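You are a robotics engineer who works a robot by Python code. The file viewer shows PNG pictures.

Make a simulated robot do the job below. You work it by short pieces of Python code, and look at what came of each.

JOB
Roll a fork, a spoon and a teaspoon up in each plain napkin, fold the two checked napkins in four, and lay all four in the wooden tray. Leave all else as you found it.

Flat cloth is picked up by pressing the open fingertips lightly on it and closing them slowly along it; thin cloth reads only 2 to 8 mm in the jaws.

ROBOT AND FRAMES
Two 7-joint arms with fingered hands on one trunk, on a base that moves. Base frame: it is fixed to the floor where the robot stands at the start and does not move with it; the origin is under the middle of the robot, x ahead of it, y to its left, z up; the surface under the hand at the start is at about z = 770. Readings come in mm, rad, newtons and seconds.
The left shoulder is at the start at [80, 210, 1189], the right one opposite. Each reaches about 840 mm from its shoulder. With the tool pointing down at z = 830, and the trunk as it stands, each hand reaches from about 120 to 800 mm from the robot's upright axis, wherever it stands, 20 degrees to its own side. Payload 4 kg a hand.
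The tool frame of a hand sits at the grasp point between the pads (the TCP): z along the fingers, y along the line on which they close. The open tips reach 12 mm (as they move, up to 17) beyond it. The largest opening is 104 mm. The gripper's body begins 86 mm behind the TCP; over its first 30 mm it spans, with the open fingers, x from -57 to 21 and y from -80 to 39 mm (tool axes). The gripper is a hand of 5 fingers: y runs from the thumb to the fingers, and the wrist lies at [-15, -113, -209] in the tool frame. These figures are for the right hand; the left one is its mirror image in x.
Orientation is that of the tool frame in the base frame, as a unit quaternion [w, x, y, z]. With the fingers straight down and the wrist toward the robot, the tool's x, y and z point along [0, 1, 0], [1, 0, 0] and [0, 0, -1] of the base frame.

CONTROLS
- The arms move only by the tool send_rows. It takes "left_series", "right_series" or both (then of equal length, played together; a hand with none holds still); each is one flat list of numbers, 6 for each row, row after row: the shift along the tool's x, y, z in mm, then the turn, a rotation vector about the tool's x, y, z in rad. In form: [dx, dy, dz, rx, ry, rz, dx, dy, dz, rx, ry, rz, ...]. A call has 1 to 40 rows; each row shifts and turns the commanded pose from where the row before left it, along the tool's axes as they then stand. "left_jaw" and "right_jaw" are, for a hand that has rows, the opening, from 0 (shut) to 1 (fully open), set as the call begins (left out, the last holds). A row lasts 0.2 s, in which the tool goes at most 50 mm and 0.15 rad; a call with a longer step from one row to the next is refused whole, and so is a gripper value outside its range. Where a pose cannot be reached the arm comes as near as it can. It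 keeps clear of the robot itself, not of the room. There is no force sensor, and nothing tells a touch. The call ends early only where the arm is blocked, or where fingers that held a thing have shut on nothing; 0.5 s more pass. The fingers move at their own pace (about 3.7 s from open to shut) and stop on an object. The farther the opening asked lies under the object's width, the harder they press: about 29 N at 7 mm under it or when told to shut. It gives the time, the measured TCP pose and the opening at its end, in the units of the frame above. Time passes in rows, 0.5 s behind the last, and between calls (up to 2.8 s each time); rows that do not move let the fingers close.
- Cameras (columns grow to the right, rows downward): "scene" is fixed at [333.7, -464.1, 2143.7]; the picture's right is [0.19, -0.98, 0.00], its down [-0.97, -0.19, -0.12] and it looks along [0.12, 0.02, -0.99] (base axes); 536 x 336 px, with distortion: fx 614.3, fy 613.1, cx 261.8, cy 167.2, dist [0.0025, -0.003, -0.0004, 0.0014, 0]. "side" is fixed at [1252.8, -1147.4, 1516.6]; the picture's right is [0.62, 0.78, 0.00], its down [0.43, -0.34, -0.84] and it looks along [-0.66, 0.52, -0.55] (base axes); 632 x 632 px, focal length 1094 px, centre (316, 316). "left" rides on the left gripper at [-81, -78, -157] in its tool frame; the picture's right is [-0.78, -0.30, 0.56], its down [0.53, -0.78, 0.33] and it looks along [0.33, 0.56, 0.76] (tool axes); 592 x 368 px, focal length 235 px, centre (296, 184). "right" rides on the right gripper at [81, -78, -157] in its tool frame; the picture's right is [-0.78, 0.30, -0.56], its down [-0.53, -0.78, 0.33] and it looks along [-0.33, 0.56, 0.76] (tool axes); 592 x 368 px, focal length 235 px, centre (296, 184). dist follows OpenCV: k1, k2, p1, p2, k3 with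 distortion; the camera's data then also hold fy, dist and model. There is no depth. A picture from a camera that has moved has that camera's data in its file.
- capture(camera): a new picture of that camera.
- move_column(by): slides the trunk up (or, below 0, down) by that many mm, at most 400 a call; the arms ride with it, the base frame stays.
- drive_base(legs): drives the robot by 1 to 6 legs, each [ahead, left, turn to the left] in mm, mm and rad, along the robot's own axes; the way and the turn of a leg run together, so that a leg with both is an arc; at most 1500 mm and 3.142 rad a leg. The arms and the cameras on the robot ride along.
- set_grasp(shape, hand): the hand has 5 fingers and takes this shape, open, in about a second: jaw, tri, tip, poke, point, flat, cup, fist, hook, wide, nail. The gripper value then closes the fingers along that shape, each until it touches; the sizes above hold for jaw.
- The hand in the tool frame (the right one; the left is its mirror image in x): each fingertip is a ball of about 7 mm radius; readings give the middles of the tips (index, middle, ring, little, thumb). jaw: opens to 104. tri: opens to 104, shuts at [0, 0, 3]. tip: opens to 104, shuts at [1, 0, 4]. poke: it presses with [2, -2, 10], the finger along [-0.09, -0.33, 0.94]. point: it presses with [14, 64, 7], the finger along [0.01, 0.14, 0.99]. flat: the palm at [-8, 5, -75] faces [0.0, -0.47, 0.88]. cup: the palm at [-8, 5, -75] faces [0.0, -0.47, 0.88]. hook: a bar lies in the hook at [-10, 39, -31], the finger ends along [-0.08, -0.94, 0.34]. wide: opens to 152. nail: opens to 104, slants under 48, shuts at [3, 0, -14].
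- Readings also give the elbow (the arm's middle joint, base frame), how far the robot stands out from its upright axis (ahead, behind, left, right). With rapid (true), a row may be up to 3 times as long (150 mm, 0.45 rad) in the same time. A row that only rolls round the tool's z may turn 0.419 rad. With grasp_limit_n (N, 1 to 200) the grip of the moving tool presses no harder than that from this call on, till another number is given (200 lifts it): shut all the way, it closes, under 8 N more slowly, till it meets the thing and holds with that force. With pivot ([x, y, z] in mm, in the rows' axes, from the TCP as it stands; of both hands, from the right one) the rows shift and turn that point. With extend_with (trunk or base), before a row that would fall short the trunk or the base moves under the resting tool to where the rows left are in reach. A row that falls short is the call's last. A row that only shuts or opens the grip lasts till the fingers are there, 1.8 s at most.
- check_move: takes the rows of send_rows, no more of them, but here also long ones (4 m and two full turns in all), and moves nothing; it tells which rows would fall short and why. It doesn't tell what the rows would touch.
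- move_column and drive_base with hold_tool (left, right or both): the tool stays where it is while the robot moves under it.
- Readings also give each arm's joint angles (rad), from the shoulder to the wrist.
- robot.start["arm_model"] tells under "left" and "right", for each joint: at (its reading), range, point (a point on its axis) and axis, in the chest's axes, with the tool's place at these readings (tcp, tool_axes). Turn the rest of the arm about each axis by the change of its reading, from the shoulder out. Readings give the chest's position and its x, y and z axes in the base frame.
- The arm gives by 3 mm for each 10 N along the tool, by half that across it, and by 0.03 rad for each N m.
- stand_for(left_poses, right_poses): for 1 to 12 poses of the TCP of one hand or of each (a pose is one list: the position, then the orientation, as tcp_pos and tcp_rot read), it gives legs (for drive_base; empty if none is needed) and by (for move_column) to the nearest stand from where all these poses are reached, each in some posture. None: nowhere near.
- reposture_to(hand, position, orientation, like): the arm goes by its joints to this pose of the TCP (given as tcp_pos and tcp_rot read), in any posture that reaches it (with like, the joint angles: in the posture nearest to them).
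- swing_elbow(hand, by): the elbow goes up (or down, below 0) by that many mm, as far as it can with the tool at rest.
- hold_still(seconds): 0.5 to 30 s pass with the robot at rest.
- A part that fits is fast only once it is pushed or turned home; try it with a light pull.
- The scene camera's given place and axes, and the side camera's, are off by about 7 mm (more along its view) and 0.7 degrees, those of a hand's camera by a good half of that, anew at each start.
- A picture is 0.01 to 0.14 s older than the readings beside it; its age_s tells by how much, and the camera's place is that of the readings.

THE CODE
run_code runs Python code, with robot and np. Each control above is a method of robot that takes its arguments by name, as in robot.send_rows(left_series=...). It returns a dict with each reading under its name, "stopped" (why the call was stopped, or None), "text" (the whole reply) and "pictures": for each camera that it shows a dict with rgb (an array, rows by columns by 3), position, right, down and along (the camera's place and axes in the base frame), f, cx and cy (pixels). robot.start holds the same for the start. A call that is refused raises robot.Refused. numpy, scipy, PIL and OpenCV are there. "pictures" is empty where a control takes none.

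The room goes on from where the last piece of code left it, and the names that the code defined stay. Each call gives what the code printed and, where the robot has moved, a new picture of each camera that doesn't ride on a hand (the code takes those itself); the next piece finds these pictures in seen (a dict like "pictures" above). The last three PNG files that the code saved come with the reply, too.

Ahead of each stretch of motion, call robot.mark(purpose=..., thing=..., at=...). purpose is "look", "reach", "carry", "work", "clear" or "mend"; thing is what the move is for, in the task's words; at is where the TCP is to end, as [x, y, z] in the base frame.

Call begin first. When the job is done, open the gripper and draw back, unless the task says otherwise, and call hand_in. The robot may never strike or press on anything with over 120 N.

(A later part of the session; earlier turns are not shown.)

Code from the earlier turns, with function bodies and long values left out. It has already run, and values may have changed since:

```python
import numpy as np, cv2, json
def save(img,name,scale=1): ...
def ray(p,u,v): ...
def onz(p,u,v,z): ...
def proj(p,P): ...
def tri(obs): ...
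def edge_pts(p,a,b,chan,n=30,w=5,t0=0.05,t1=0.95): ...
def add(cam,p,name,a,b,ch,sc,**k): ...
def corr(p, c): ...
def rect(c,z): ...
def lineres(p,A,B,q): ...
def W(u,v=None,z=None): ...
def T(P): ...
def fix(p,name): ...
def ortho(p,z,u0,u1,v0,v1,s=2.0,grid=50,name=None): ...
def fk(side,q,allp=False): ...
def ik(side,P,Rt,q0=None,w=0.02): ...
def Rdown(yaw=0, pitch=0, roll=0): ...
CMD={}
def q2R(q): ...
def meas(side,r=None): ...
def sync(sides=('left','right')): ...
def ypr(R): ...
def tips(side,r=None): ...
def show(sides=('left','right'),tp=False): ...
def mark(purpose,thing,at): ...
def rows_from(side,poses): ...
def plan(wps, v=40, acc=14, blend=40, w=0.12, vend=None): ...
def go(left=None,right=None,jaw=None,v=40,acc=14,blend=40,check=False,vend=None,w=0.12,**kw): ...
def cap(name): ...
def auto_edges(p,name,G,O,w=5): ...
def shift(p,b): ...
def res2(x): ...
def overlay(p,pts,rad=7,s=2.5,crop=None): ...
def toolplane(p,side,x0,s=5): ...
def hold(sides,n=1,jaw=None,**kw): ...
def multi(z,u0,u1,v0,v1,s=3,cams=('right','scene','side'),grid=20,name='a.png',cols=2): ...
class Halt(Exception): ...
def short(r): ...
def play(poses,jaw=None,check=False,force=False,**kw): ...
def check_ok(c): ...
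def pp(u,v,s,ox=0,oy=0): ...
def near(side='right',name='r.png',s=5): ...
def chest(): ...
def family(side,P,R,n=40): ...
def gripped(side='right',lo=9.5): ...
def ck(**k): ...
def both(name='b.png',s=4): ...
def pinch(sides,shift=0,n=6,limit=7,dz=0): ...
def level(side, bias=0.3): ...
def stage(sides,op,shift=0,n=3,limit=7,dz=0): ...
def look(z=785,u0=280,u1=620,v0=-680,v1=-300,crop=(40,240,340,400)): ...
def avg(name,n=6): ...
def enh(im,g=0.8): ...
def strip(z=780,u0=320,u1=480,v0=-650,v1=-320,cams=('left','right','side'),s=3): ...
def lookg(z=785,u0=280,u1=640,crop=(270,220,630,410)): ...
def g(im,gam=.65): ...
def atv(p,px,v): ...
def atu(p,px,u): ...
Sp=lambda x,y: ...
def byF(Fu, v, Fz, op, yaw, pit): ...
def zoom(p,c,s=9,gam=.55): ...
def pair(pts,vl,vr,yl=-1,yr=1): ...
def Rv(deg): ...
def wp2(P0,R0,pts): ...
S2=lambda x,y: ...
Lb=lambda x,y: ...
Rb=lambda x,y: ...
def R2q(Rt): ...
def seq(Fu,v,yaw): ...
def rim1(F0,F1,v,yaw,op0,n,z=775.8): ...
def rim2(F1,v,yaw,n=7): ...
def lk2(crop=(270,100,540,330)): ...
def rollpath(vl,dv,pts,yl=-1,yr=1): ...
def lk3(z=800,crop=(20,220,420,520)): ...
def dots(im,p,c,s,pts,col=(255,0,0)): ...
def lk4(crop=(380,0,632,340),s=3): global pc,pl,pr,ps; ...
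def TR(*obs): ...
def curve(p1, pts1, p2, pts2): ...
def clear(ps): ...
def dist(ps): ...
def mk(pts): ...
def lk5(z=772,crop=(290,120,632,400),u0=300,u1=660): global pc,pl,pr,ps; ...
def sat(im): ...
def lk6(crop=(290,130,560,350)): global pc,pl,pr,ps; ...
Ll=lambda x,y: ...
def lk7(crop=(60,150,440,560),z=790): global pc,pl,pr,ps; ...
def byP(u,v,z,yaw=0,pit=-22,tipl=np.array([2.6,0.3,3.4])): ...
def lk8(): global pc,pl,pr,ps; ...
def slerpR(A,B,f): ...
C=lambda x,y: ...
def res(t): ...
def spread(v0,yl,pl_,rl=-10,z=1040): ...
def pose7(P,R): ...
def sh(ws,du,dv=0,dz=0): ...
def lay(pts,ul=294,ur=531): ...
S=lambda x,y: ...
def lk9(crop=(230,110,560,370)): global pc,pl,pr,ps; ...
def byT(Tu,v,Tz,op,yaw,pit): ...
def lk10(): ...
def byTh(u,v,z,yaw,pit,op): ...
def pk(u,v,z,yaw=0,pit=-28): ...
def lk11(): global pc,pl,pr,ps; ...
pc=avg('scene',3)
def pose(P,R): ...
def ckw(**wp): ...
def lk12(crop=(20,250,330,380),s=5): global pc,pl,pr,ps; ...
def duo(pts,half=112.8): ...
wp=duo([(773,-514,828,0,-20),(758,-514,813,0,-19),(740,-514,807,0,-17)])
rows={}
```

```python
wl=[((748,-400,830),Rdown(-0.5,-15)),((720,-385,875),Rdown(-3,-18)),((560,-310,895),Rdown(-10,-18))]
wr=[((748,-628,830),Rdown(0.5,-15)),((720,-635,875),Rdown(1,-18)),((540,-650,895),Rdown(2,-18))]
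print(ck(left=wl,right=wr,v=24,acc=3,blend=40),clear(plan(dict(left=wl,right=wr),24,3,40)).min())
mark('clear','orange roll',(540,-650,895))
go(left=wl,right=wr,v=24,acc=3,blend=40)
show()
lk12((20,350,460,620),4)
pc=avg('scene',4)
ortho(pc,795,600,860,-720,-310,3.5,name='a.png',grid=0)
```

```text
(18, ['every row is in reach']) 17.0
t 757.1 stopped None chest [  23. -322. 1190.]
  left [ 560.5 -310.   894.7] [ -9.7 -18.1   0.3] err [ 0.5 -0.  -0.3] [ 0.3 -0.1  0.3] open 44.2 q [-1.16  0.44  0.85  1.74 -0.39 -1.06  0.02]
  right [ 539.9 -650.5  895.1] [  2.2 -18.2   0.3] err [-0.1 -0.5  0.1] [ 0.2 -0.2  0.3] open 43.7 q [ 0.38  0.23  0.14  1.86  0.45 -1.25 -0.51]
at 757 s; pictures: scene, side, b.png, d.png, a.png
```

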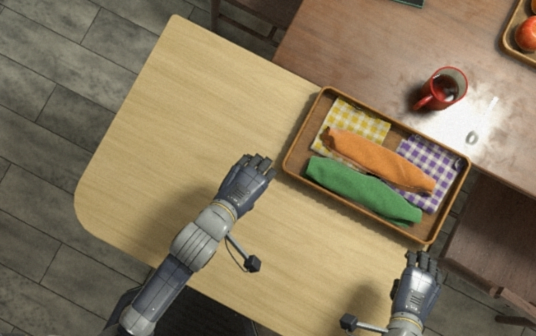

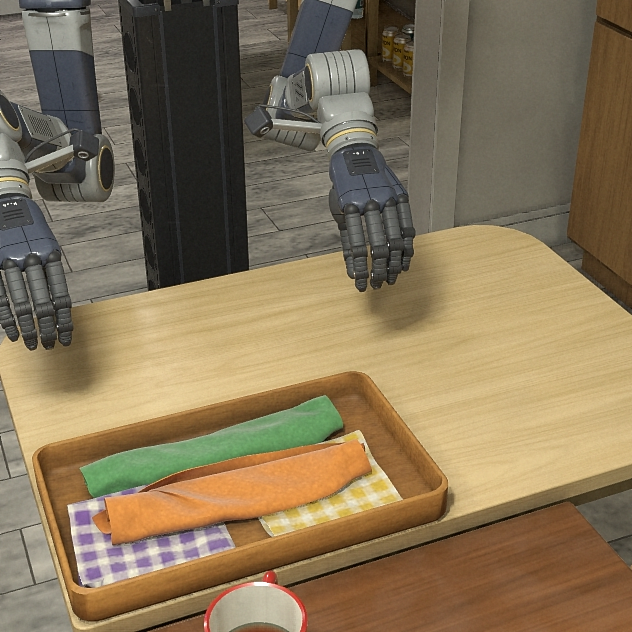

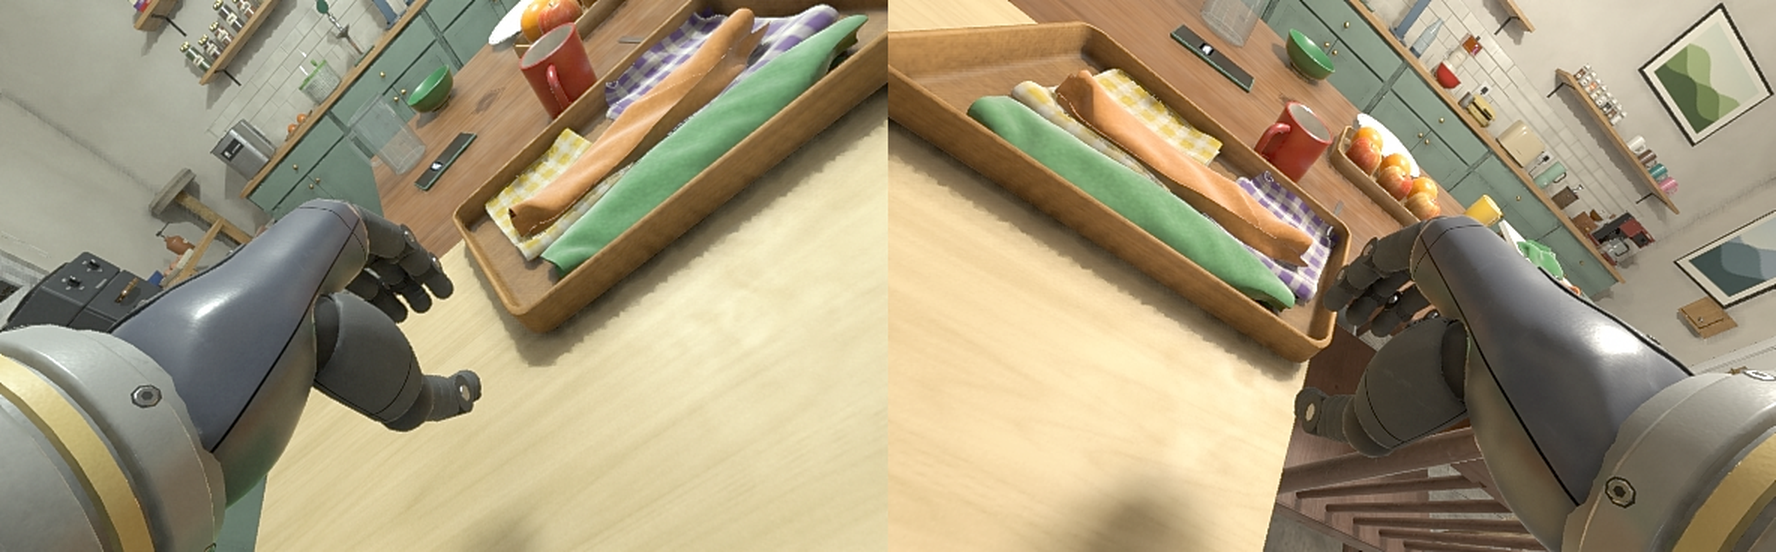

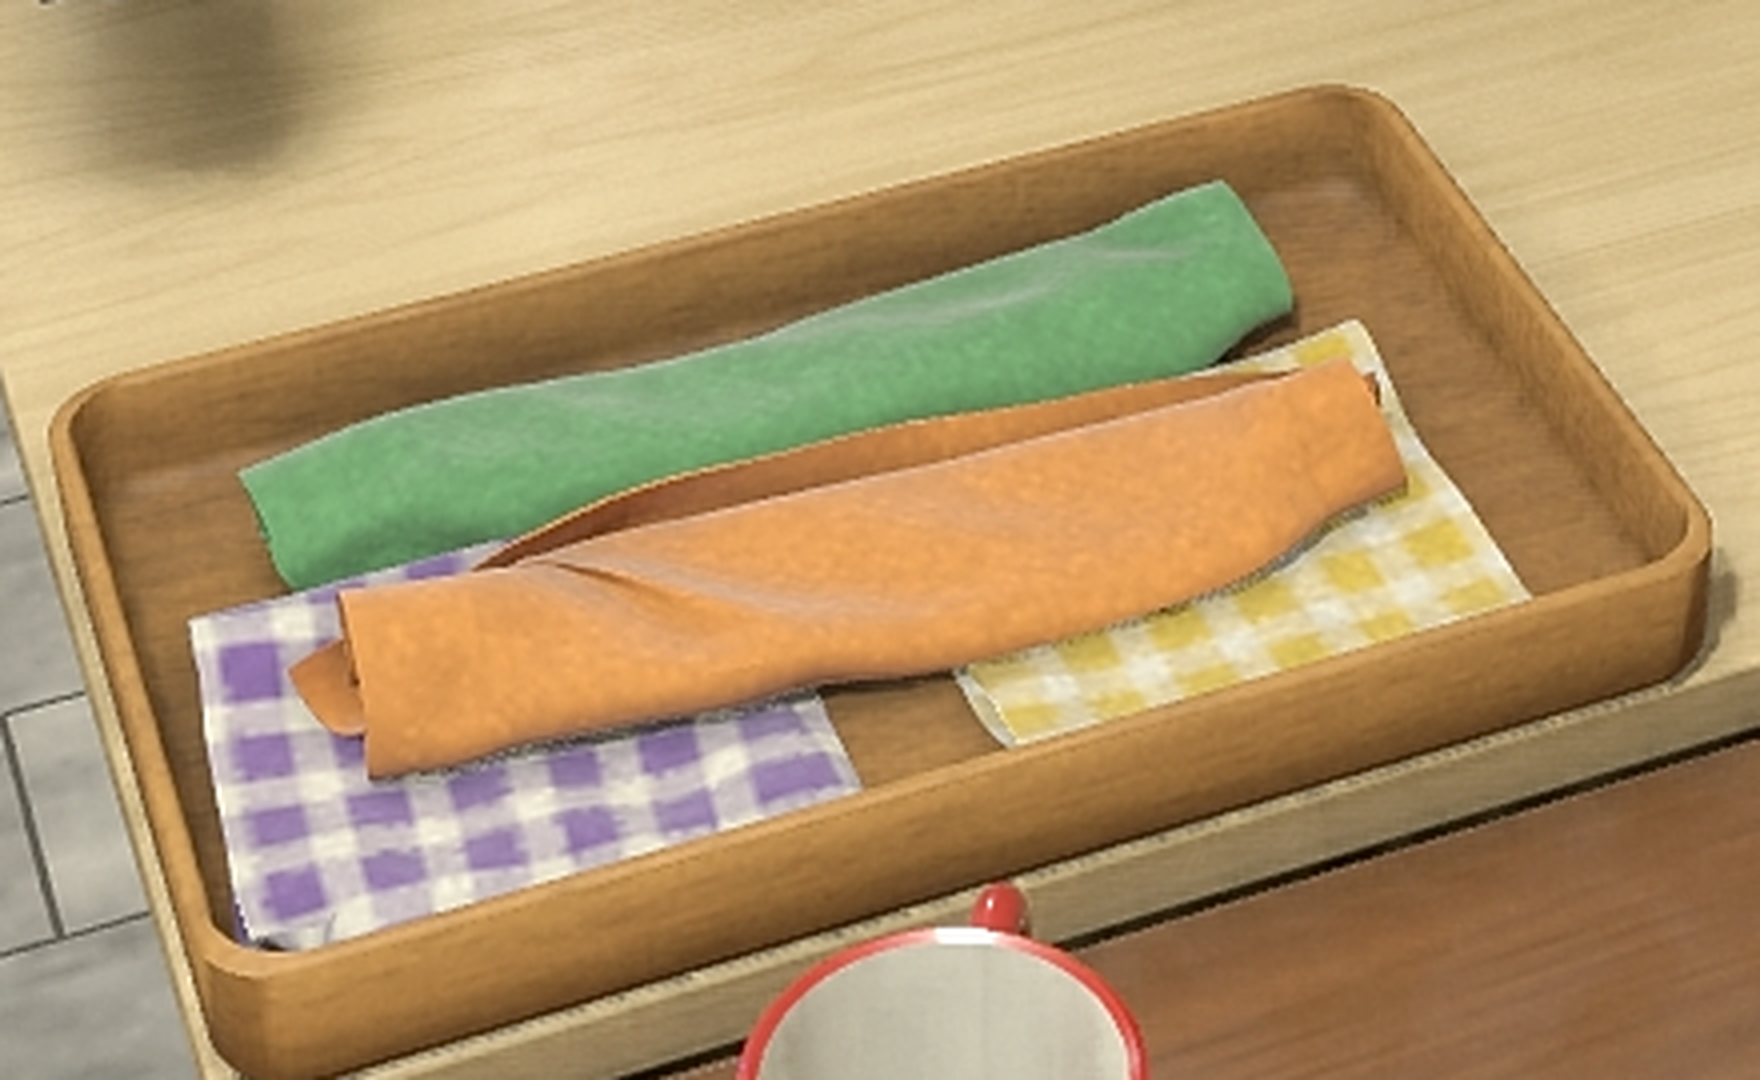

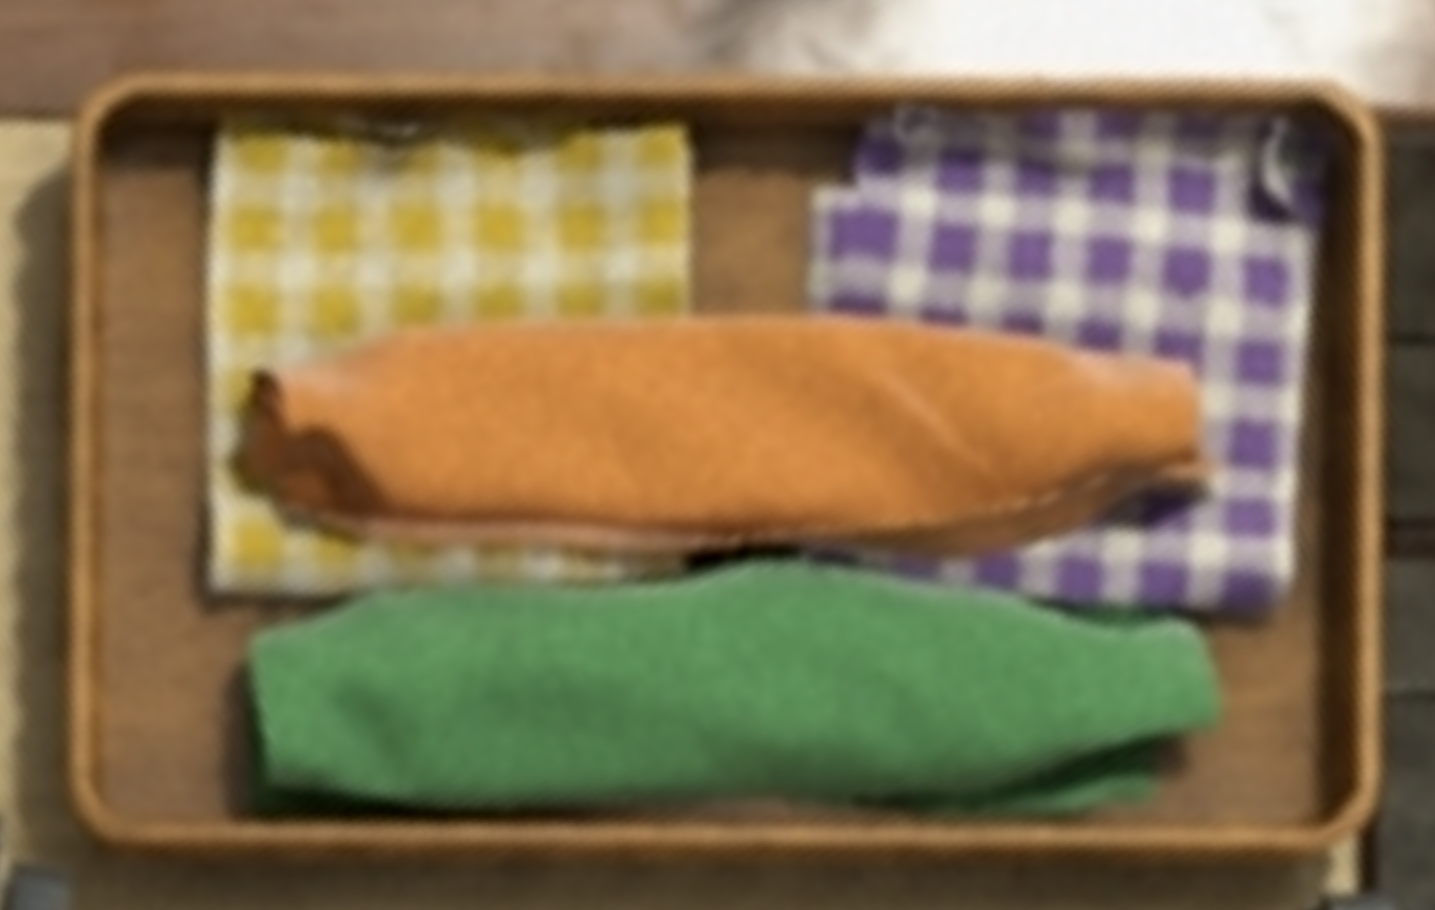

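```python
pl=avg('left',6);pr=avg('right',6)
save(np.hstack([zoom(pl,(320,115,410,195),10,.65),zoom(pr,(215,125,305,205),10,.65)]),'b.png')
save(np.hstack([zoom(pl,(470,0,580,70),8,.65),zoom(pr,(40,30,150,100),8,.65)]),'d.png')
s0=robot.start['pictures']
print(list(s0))
save(np.vstack([s0['scene']['rgb'],pc['rgb']]),'a.png',1.8)
```

```text
['scene', 'right', 'left', 'side']
at 757 s; pictures: b.png, d.png, a.png
```

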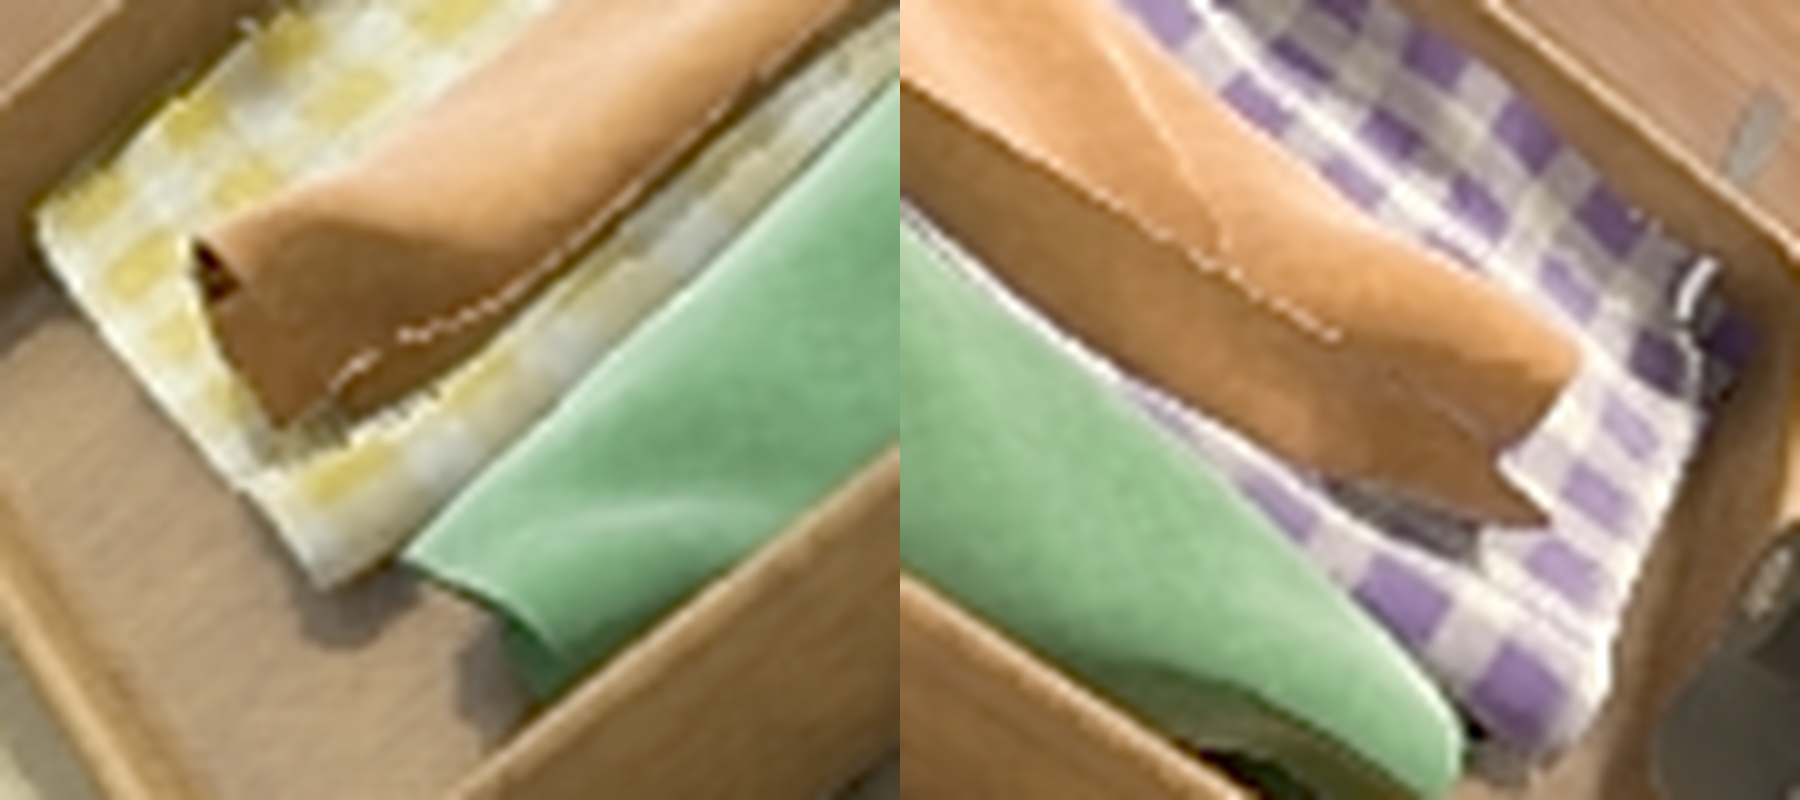

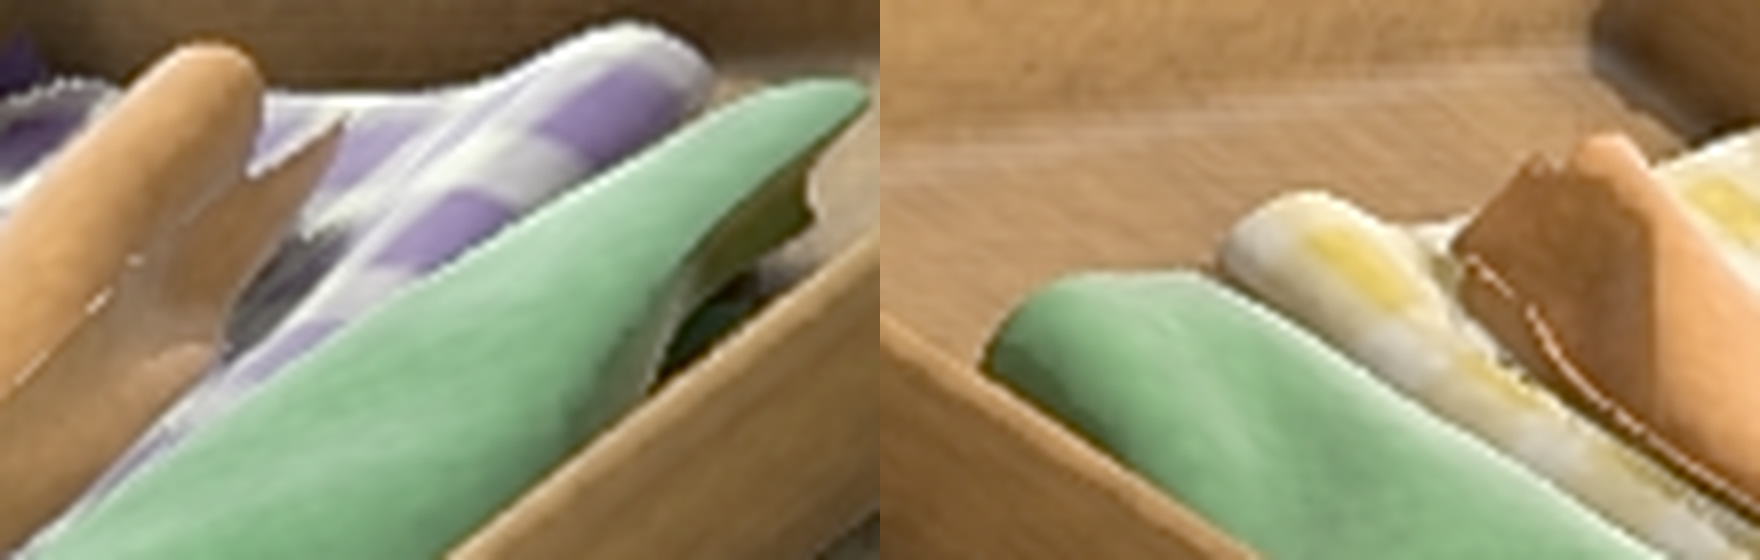

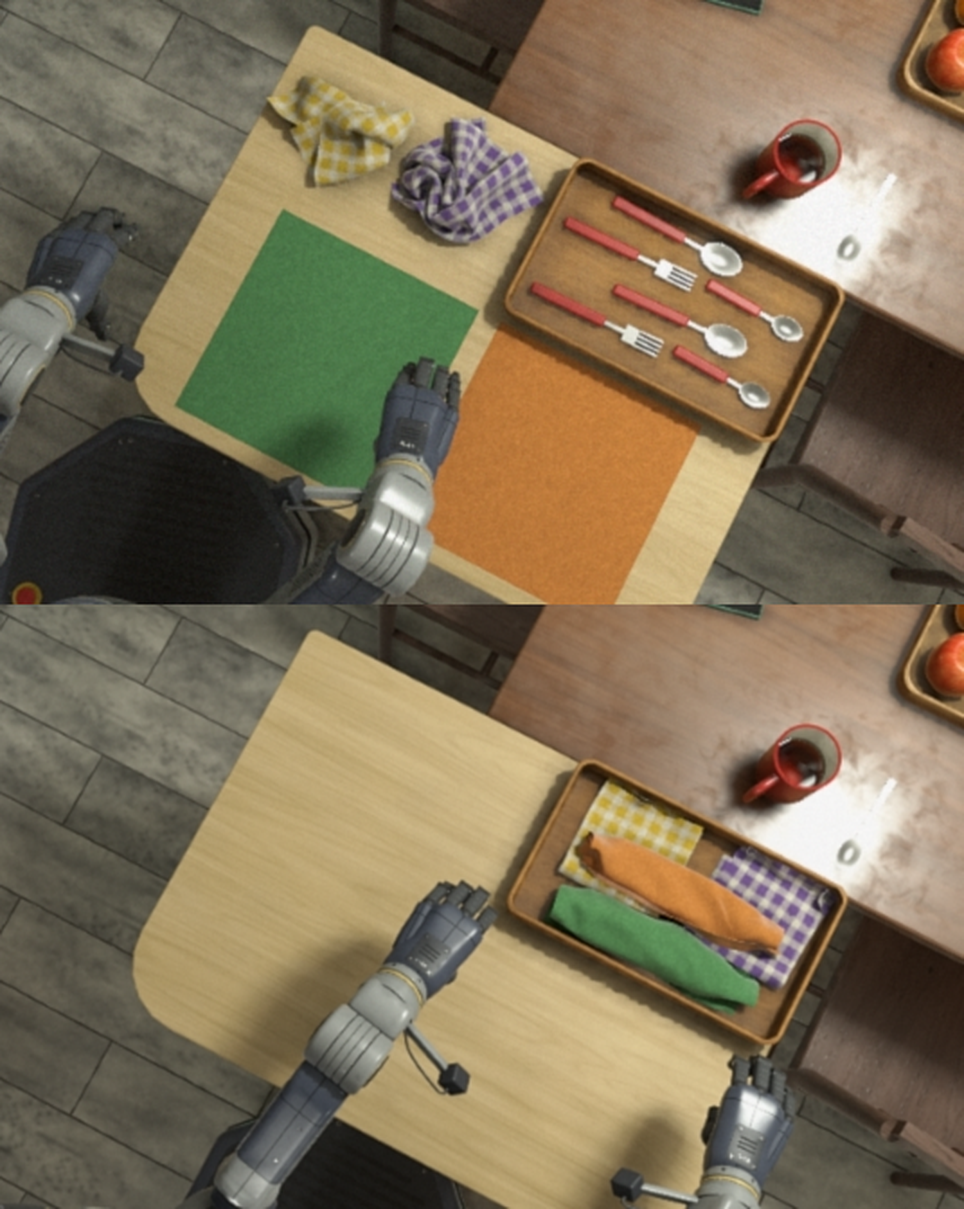

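```python
ps=avg('side',4);pc=avg('scene',4)
print('hem corner R',TR((pr,(280,177.3)),(pl,(513.1,15))),TR((pr,(280,177.3)),(ps,(92.5,518))))
print('tube top R',TR((pr,(283,160.5)),(ps,(105,498))),TR((pr,(283,160.5)),(pl,(499,6))))
print('notch R',TR((pr,(275,171)),(pl,(501,22))))
print('ridge top L',TR((pl,(339.5,139)),(pr,(40+(1525-880)/8,30+155/8))))
print('hem corner L',TR((pl,(348,157.8)),(pr,(40+(1455-880)/8,30+243/8))))
for px in ((480,568),(600,500),(700,470),(900,425),(1100,388),(1280,372)):
    print('hem edge',[T(onz(ps,20+px[0]/4,350+px[1]/4,z)).round(0).tolist() for z in (796,802,808)])
for px in ((368,778),(500,750),(1300,535),(1405,490),(1345,360),(340,592)):
    print('outline',[T(onz(ps,20+px[0]/4,350+px[1]/4,z)).round(0).tolist() for z in (786,794,802,810)])
ortho(pc,798,660,800,-690,-340,4.5,name='a.png',grid=10)
```

```text
hem corner R (array([ 727.4, -663. ,  792.8]), [0.2, 0.2]) (array([ 725. , -661.4,  794.4]), [0.9, 0.9])
tube top R (array([ 731.6, -647.4,  820.4]), [0.4, 0.4]) (array([ 729.1, -647.4,  819.7]), [1.9, 1.9])
notch R (array([ 732.2, -650.5,  793.6]), [0.0, 0.0])
ridge top L (array([ 729.2, -390. ,  815.8]), [5.5, 5.5])
hem corner L (array([ 728.2, -381.8,  786.4]), [0.6, 0.6])
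hem edge [[709.0, -610.0, 796.0], [715.0, -611.0, 802.0], [722.0, -612.0, 808.0]]
hem edge [[696.0, -576.0, 796.0], [702.0, -577.0, 802.0], [709.0, -579.0, 808.0]]
hem edge [[694.0, -549.0, 796.0], [701.0, -551.0, 802.0], [708.0, -553.0, 808.0]]
hem edge [[697.0, -497.0, 796.0], [704.0, -499.0, 802.0], [711.0, -501.0, 808.0]]
hem edge [[703.0, -445.0, 796.0], [710.0, -447.0, 802.0], [717.0, -450.0, 808.0]]
hem edge [[715.0, -399.0, 796.0], [722.0, -402.0, 802.0], [728.0, -405.0, 808.0]]
outline [[758.0, -650.0, 786.0], [767.0, -652.0, 794.0], [775.0, -653.0, 802.0], [783.0, -654.0, 810.0]]
outline [[761.0, -620.0, 786.0], [770.0, -621.0, 794.0], [778.0, -622.0, 802.0], [786.0, -624.0, 810.0]]
outline [[764.0, -415.0, 786.0], [772.0, -419.0, 794.0], [781.0, -423.0, 802.0], [789.0, -426.0, 810.0]]
outline [[759.0, -384.0, 786.0], [767.0, -388.0, 794.0], [776.0, -392.0, 802.0], [784.0, -396.0, 810.0]]
outline [[706.0, -377.0, 786.0], [715.0, -381.0, 794.0], [724.0, -385.0, 802.0], [732.0, -389.0, 810.0]]
outline [[693.0, -642.0, 786.0], [702.0, -643.0, 794.0], [711.0, -644.0, 802.0], [720.0, -645.0, 810.0]]
at 757 s; pictures: a.png
```

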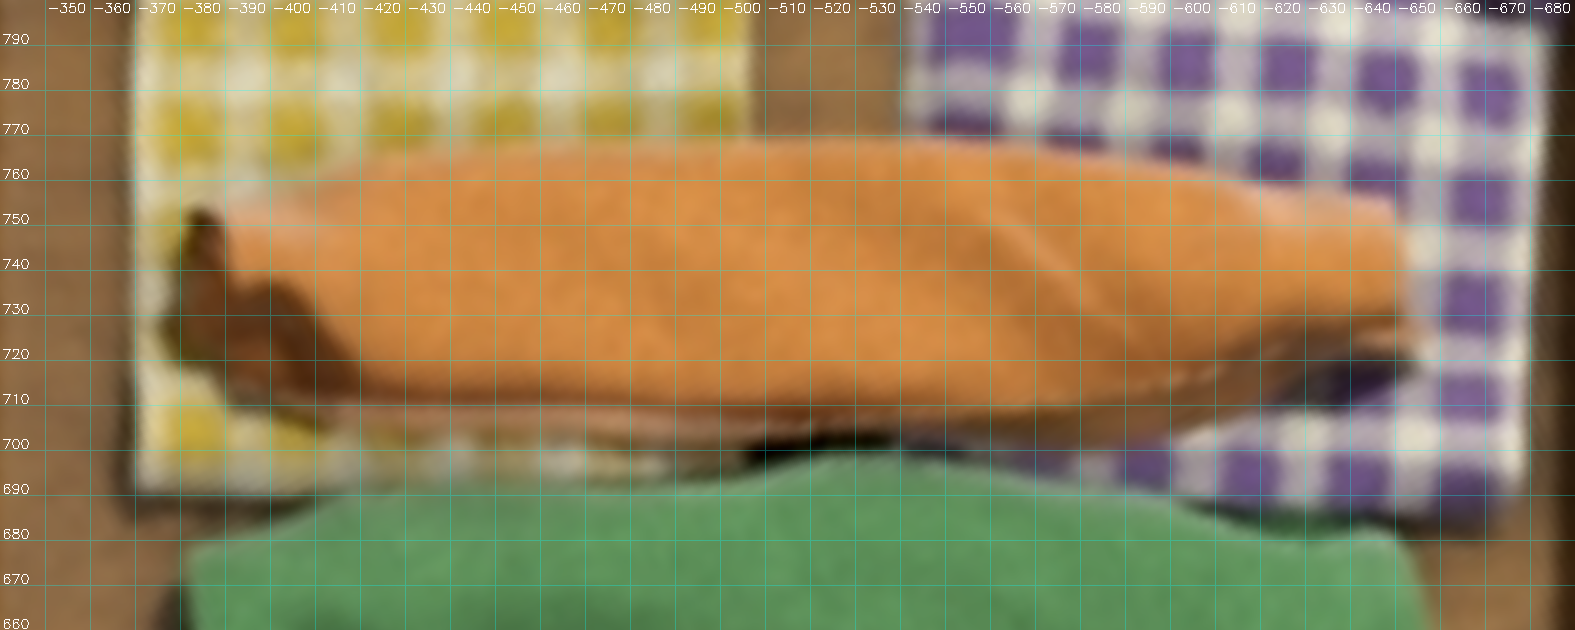

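```python
wl=[((700,-385,870),Rdown(-2,-18)),((738,-400,845),Rdown(-1,-17)),((743,-400,820),Rdown(-1,-16))]
wr=[((700,-632,870),Rdown(1,-18)),((740,-630,845),Rdown(1,-17)),((745,-630,822),Rdown(1,-16))]
print(ck(left=wl,right=wr,v=24,acc=4,blend=30,vend=3),clear(plan(dict(left=wl,right=wr),24,4,30)).min())
mark('mend','orange roll',(745,-630,822))
go(left=wl,right=wr,v=24,acc=4,blend=30,vend=3)
show(tp=True)
lk12((40,380,440,600),4)
save(np.hstack([zoom(pl,(230,170,400,320),5,.7),zoom(pr,(192,170,362,320),5,.7)]),'a.png')
```

```text
(16, ['every row is in reach']) 24.0
t 761.4 stopped None chest [  24. -322. 1189.]
  left [ 743.1 -399.3  820. ] [ -0.9 -16.4   0.3] err [0.1 0.7 0. ] [ 0.1 -0.4  0.3] open 44.2 q [-0.65  1.06  0.64  0.4  -1.16 -0.58  0.76]
    tool tips [[-6.1, 28.4, 4.0], [11.0, 29.5, 3.9], [26.2, 30.4, 0.3], [42.5, 32.3, -12.3], [-0.6, -30.3, 2.9]]
    tips [[771.3, -405.8, 824.1], [772.6, -388.7, 824.6], [772.7, -373.6, 828.4], [771.2, -357.3, 841.2], [714.8, -399.4, 808.7]]
  right [ 745.1 -630.1  822.3] [  1.1 -16.2   0.4] err [ 0.1 -0.1  0.3] [ 0.1 -0.2  0.4] open 43.7 q [ 0.22  0.75  0.06  0.89  0.3  -0.75 -0.42]
    tool tips [[6.5, 28.6, 4.0], [-11.5, 29.3, 4.3], [-26.4, 28.3, -0.3], [-42.7, 32.2, -12.3], [0.0, -29.6, 2.9]]
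    tips [[773.5, -623.1, 826.5], [774.7, -641.0, 826.3], [772.7, -656.0, 830.3], [773.4, -672.4, 842.8], [717.5, -630.6, 811.3]]
at 761 s; pictures: scene, side, b.png, d.png, a.png
```

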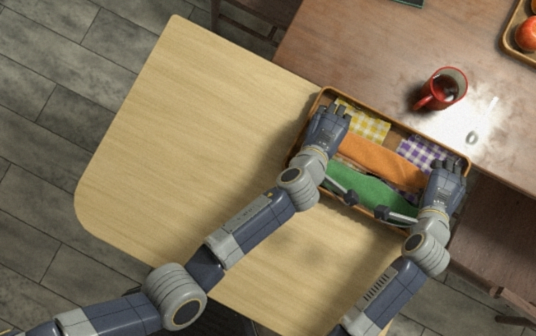

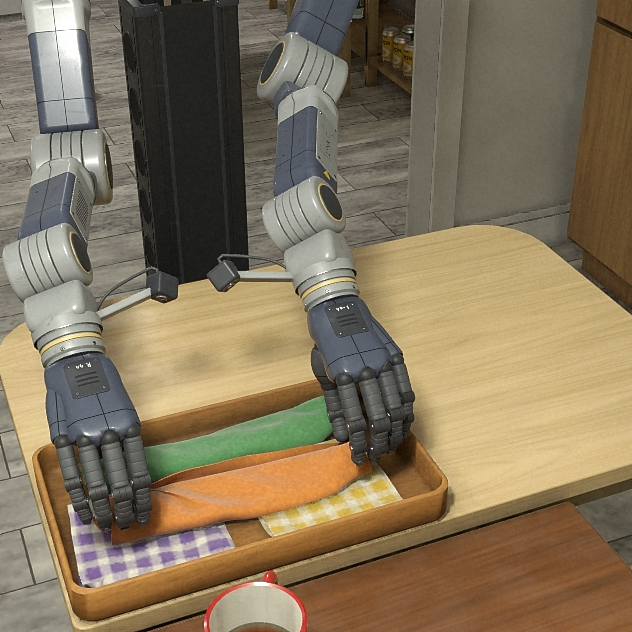

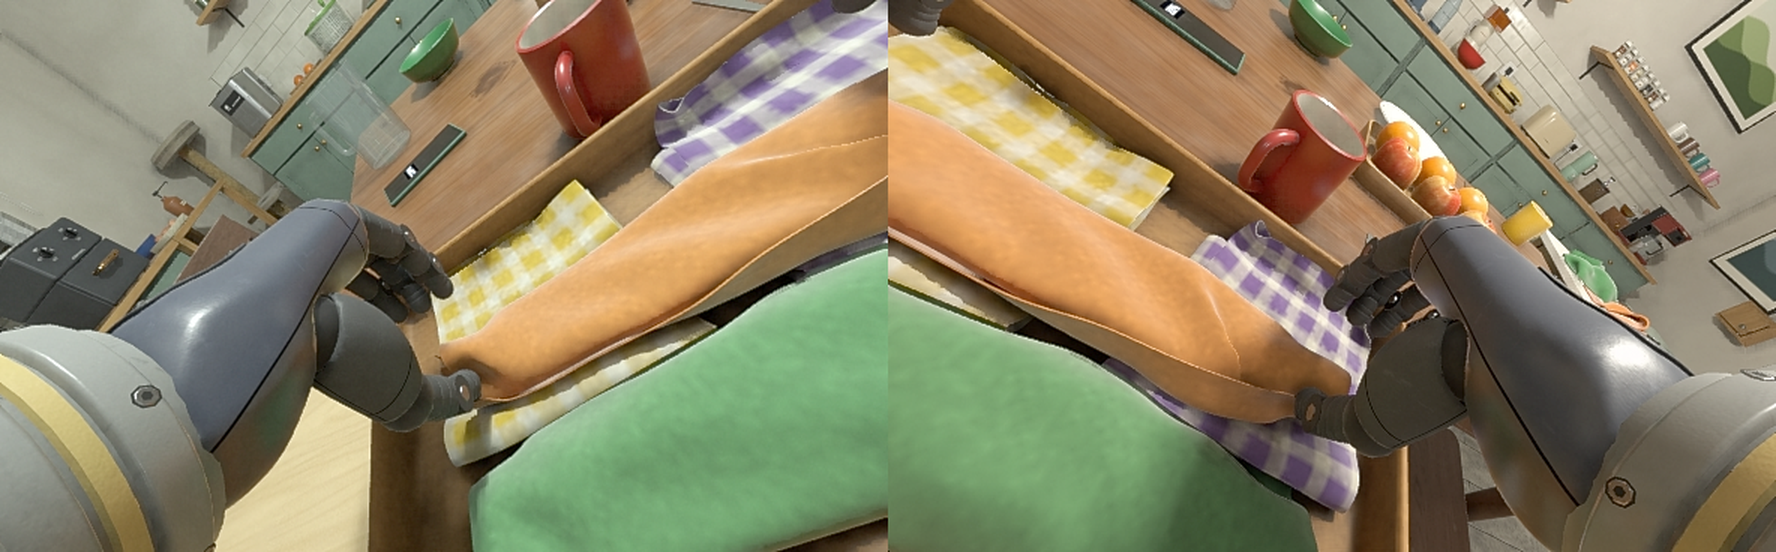

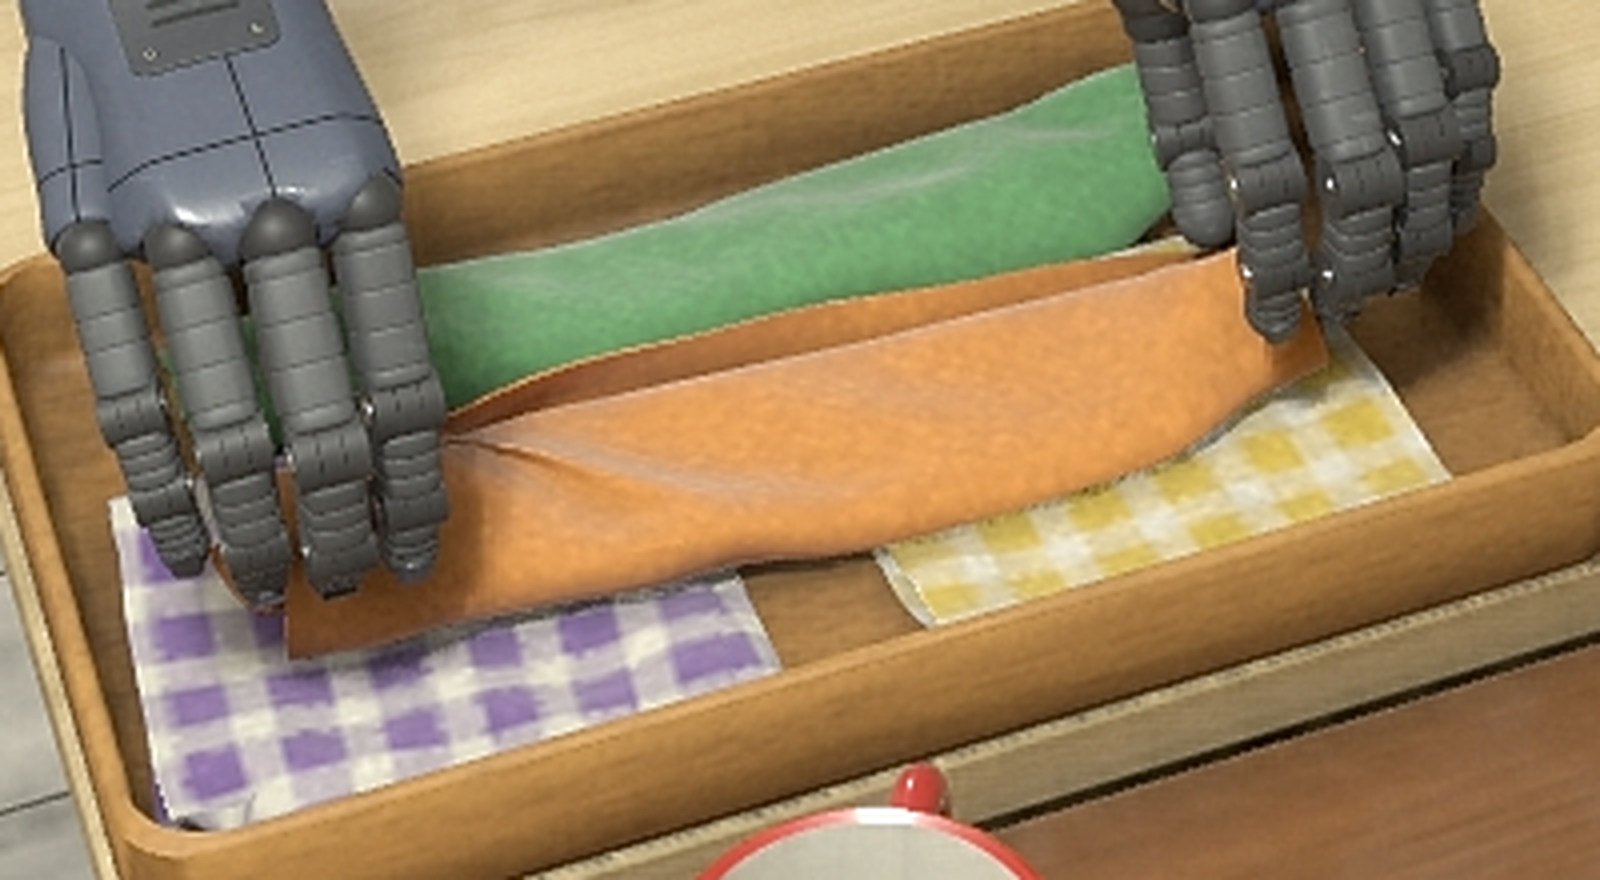

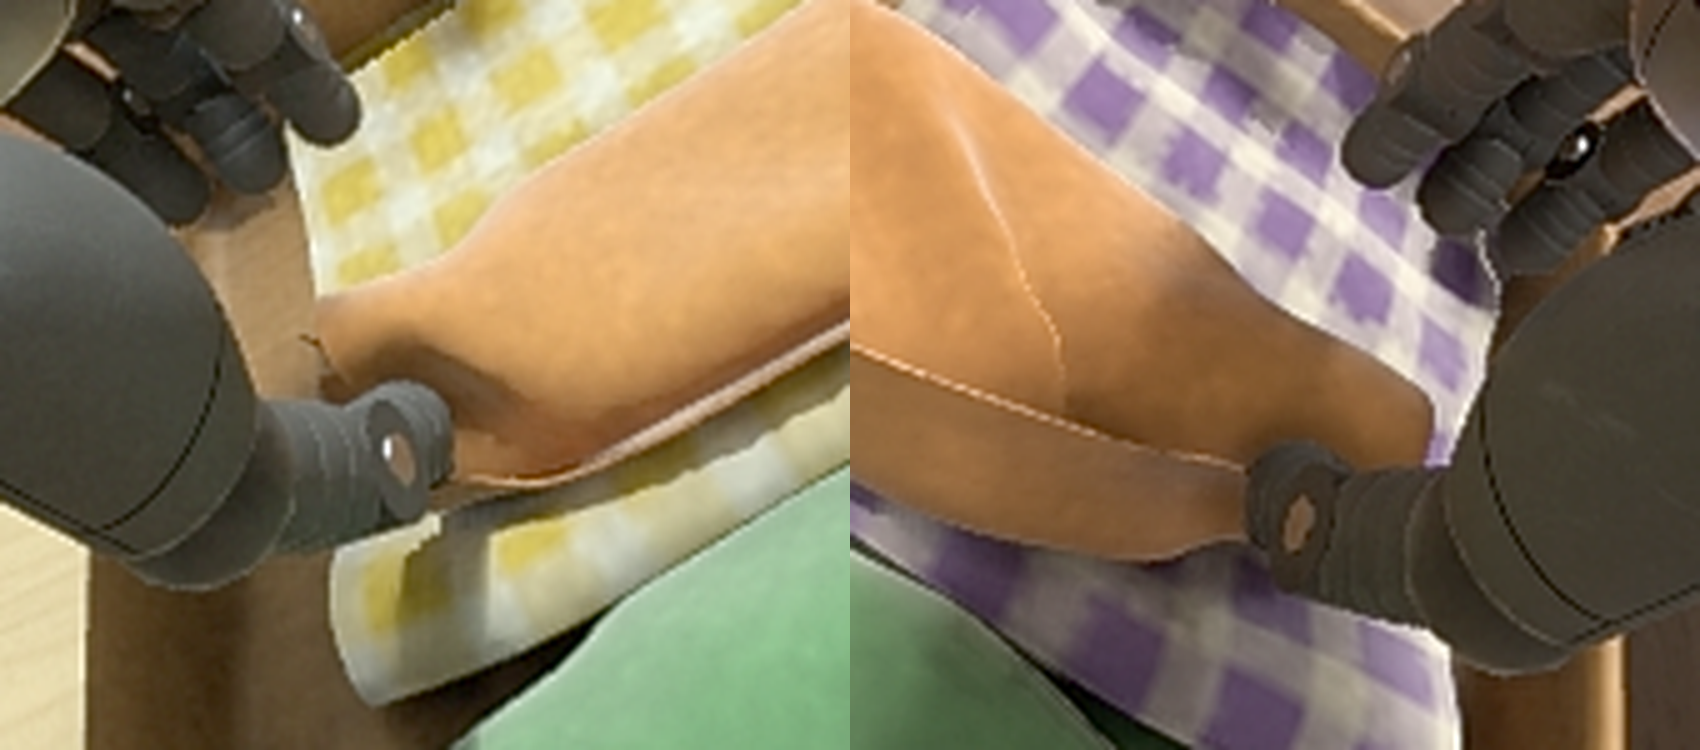

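```python
print([T(onz(pr,271,263.6,z)).round(0).tolist() for z in (798,803,808)])
Rl=Rdown(-1,-15);Rr_=Rdown(1,-15)
rl=[(np.array(p,float),Rl) for p in ((744,-400,820),(745,-400,818),(746,-400,814),(746,-400,809),(745,-400,805),(745,-400,803),(745,-400,803))]
rr=[(np.array(p,float),Rr_) for p in ((746.5,-631,824),(749,-632,824),(750,-632,821),(750,-632,815),(749,-632,809),(748,-632,805),(748,-632,804))]
mark('mend','orange roll',(748,-632,804))
try: play({'left':rl,'right':rr},jaw={'left':14,'right':14},grasp_limit_n=14)
except Halt: pass
show(tp=True)
lk12((40,380,440,600),4)
save(np.hstack([zoom(pl,(230,170,400,320),5,.7),zoom(pr,(192,170,362,320),5,.7)]),'a.png')
```

```text
[[725.0, -628.0, 798.0], [722.0, -625.0, 803.0], [718.0, -623.0, 808.0]]
t 763.3 stopped None chest [  24. -322. 1189.]
  left [ 746.  -400.2  803.3] [ -1.  -15.2   0.3] err [ 1.  -0.2  0.3] [ 0.  -0.2  0.3] open 13.2 q [-0.6   1.1   0.59  0.24 -1.23 -0.55  0.88]
    tool tips [[-6.1, 14.7, 3.8], [11.0, 14.8, 3.7], [26.9, 15.1, 0.6], [41.4, 16.8, -12.6], [0.3, -15.7, 3.4]]
    tips [[761.1, -406.5, 803.5], [761.4, -389.4, 803.7], [761.2, -373.5, 806.8], [759.6, -359.1, 820.1], [731.8, -399.6, 795.9]]
  right [ 748.2 -631.8  804.6] [  0.9 -15.1   0.3] err [0.2 0.2 0.6] [-0.1 -0.1  0.3] open 8.9 q [ 0.22  0.77  0.06  0.8   0.3  -0.71 -0.44]
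    tool tips [[5.0, 8.1, 3.6], [-11.0, 12.2, 3.6], [-26.7, 7.2, 1.1], [-43.2, 8.1, -11.6], [0.8, -9.9, 1.2]]
    tips [[756.9, -626.6, 803.3], [761.1, -642.6, 804.3], [755.9, -658.4, 805.3], [753.7, -675.0, 817.7], [738.9, -631.2, 800.9]]
at 763 s; pictures: scene, side, b.png, d.png, a.png
```

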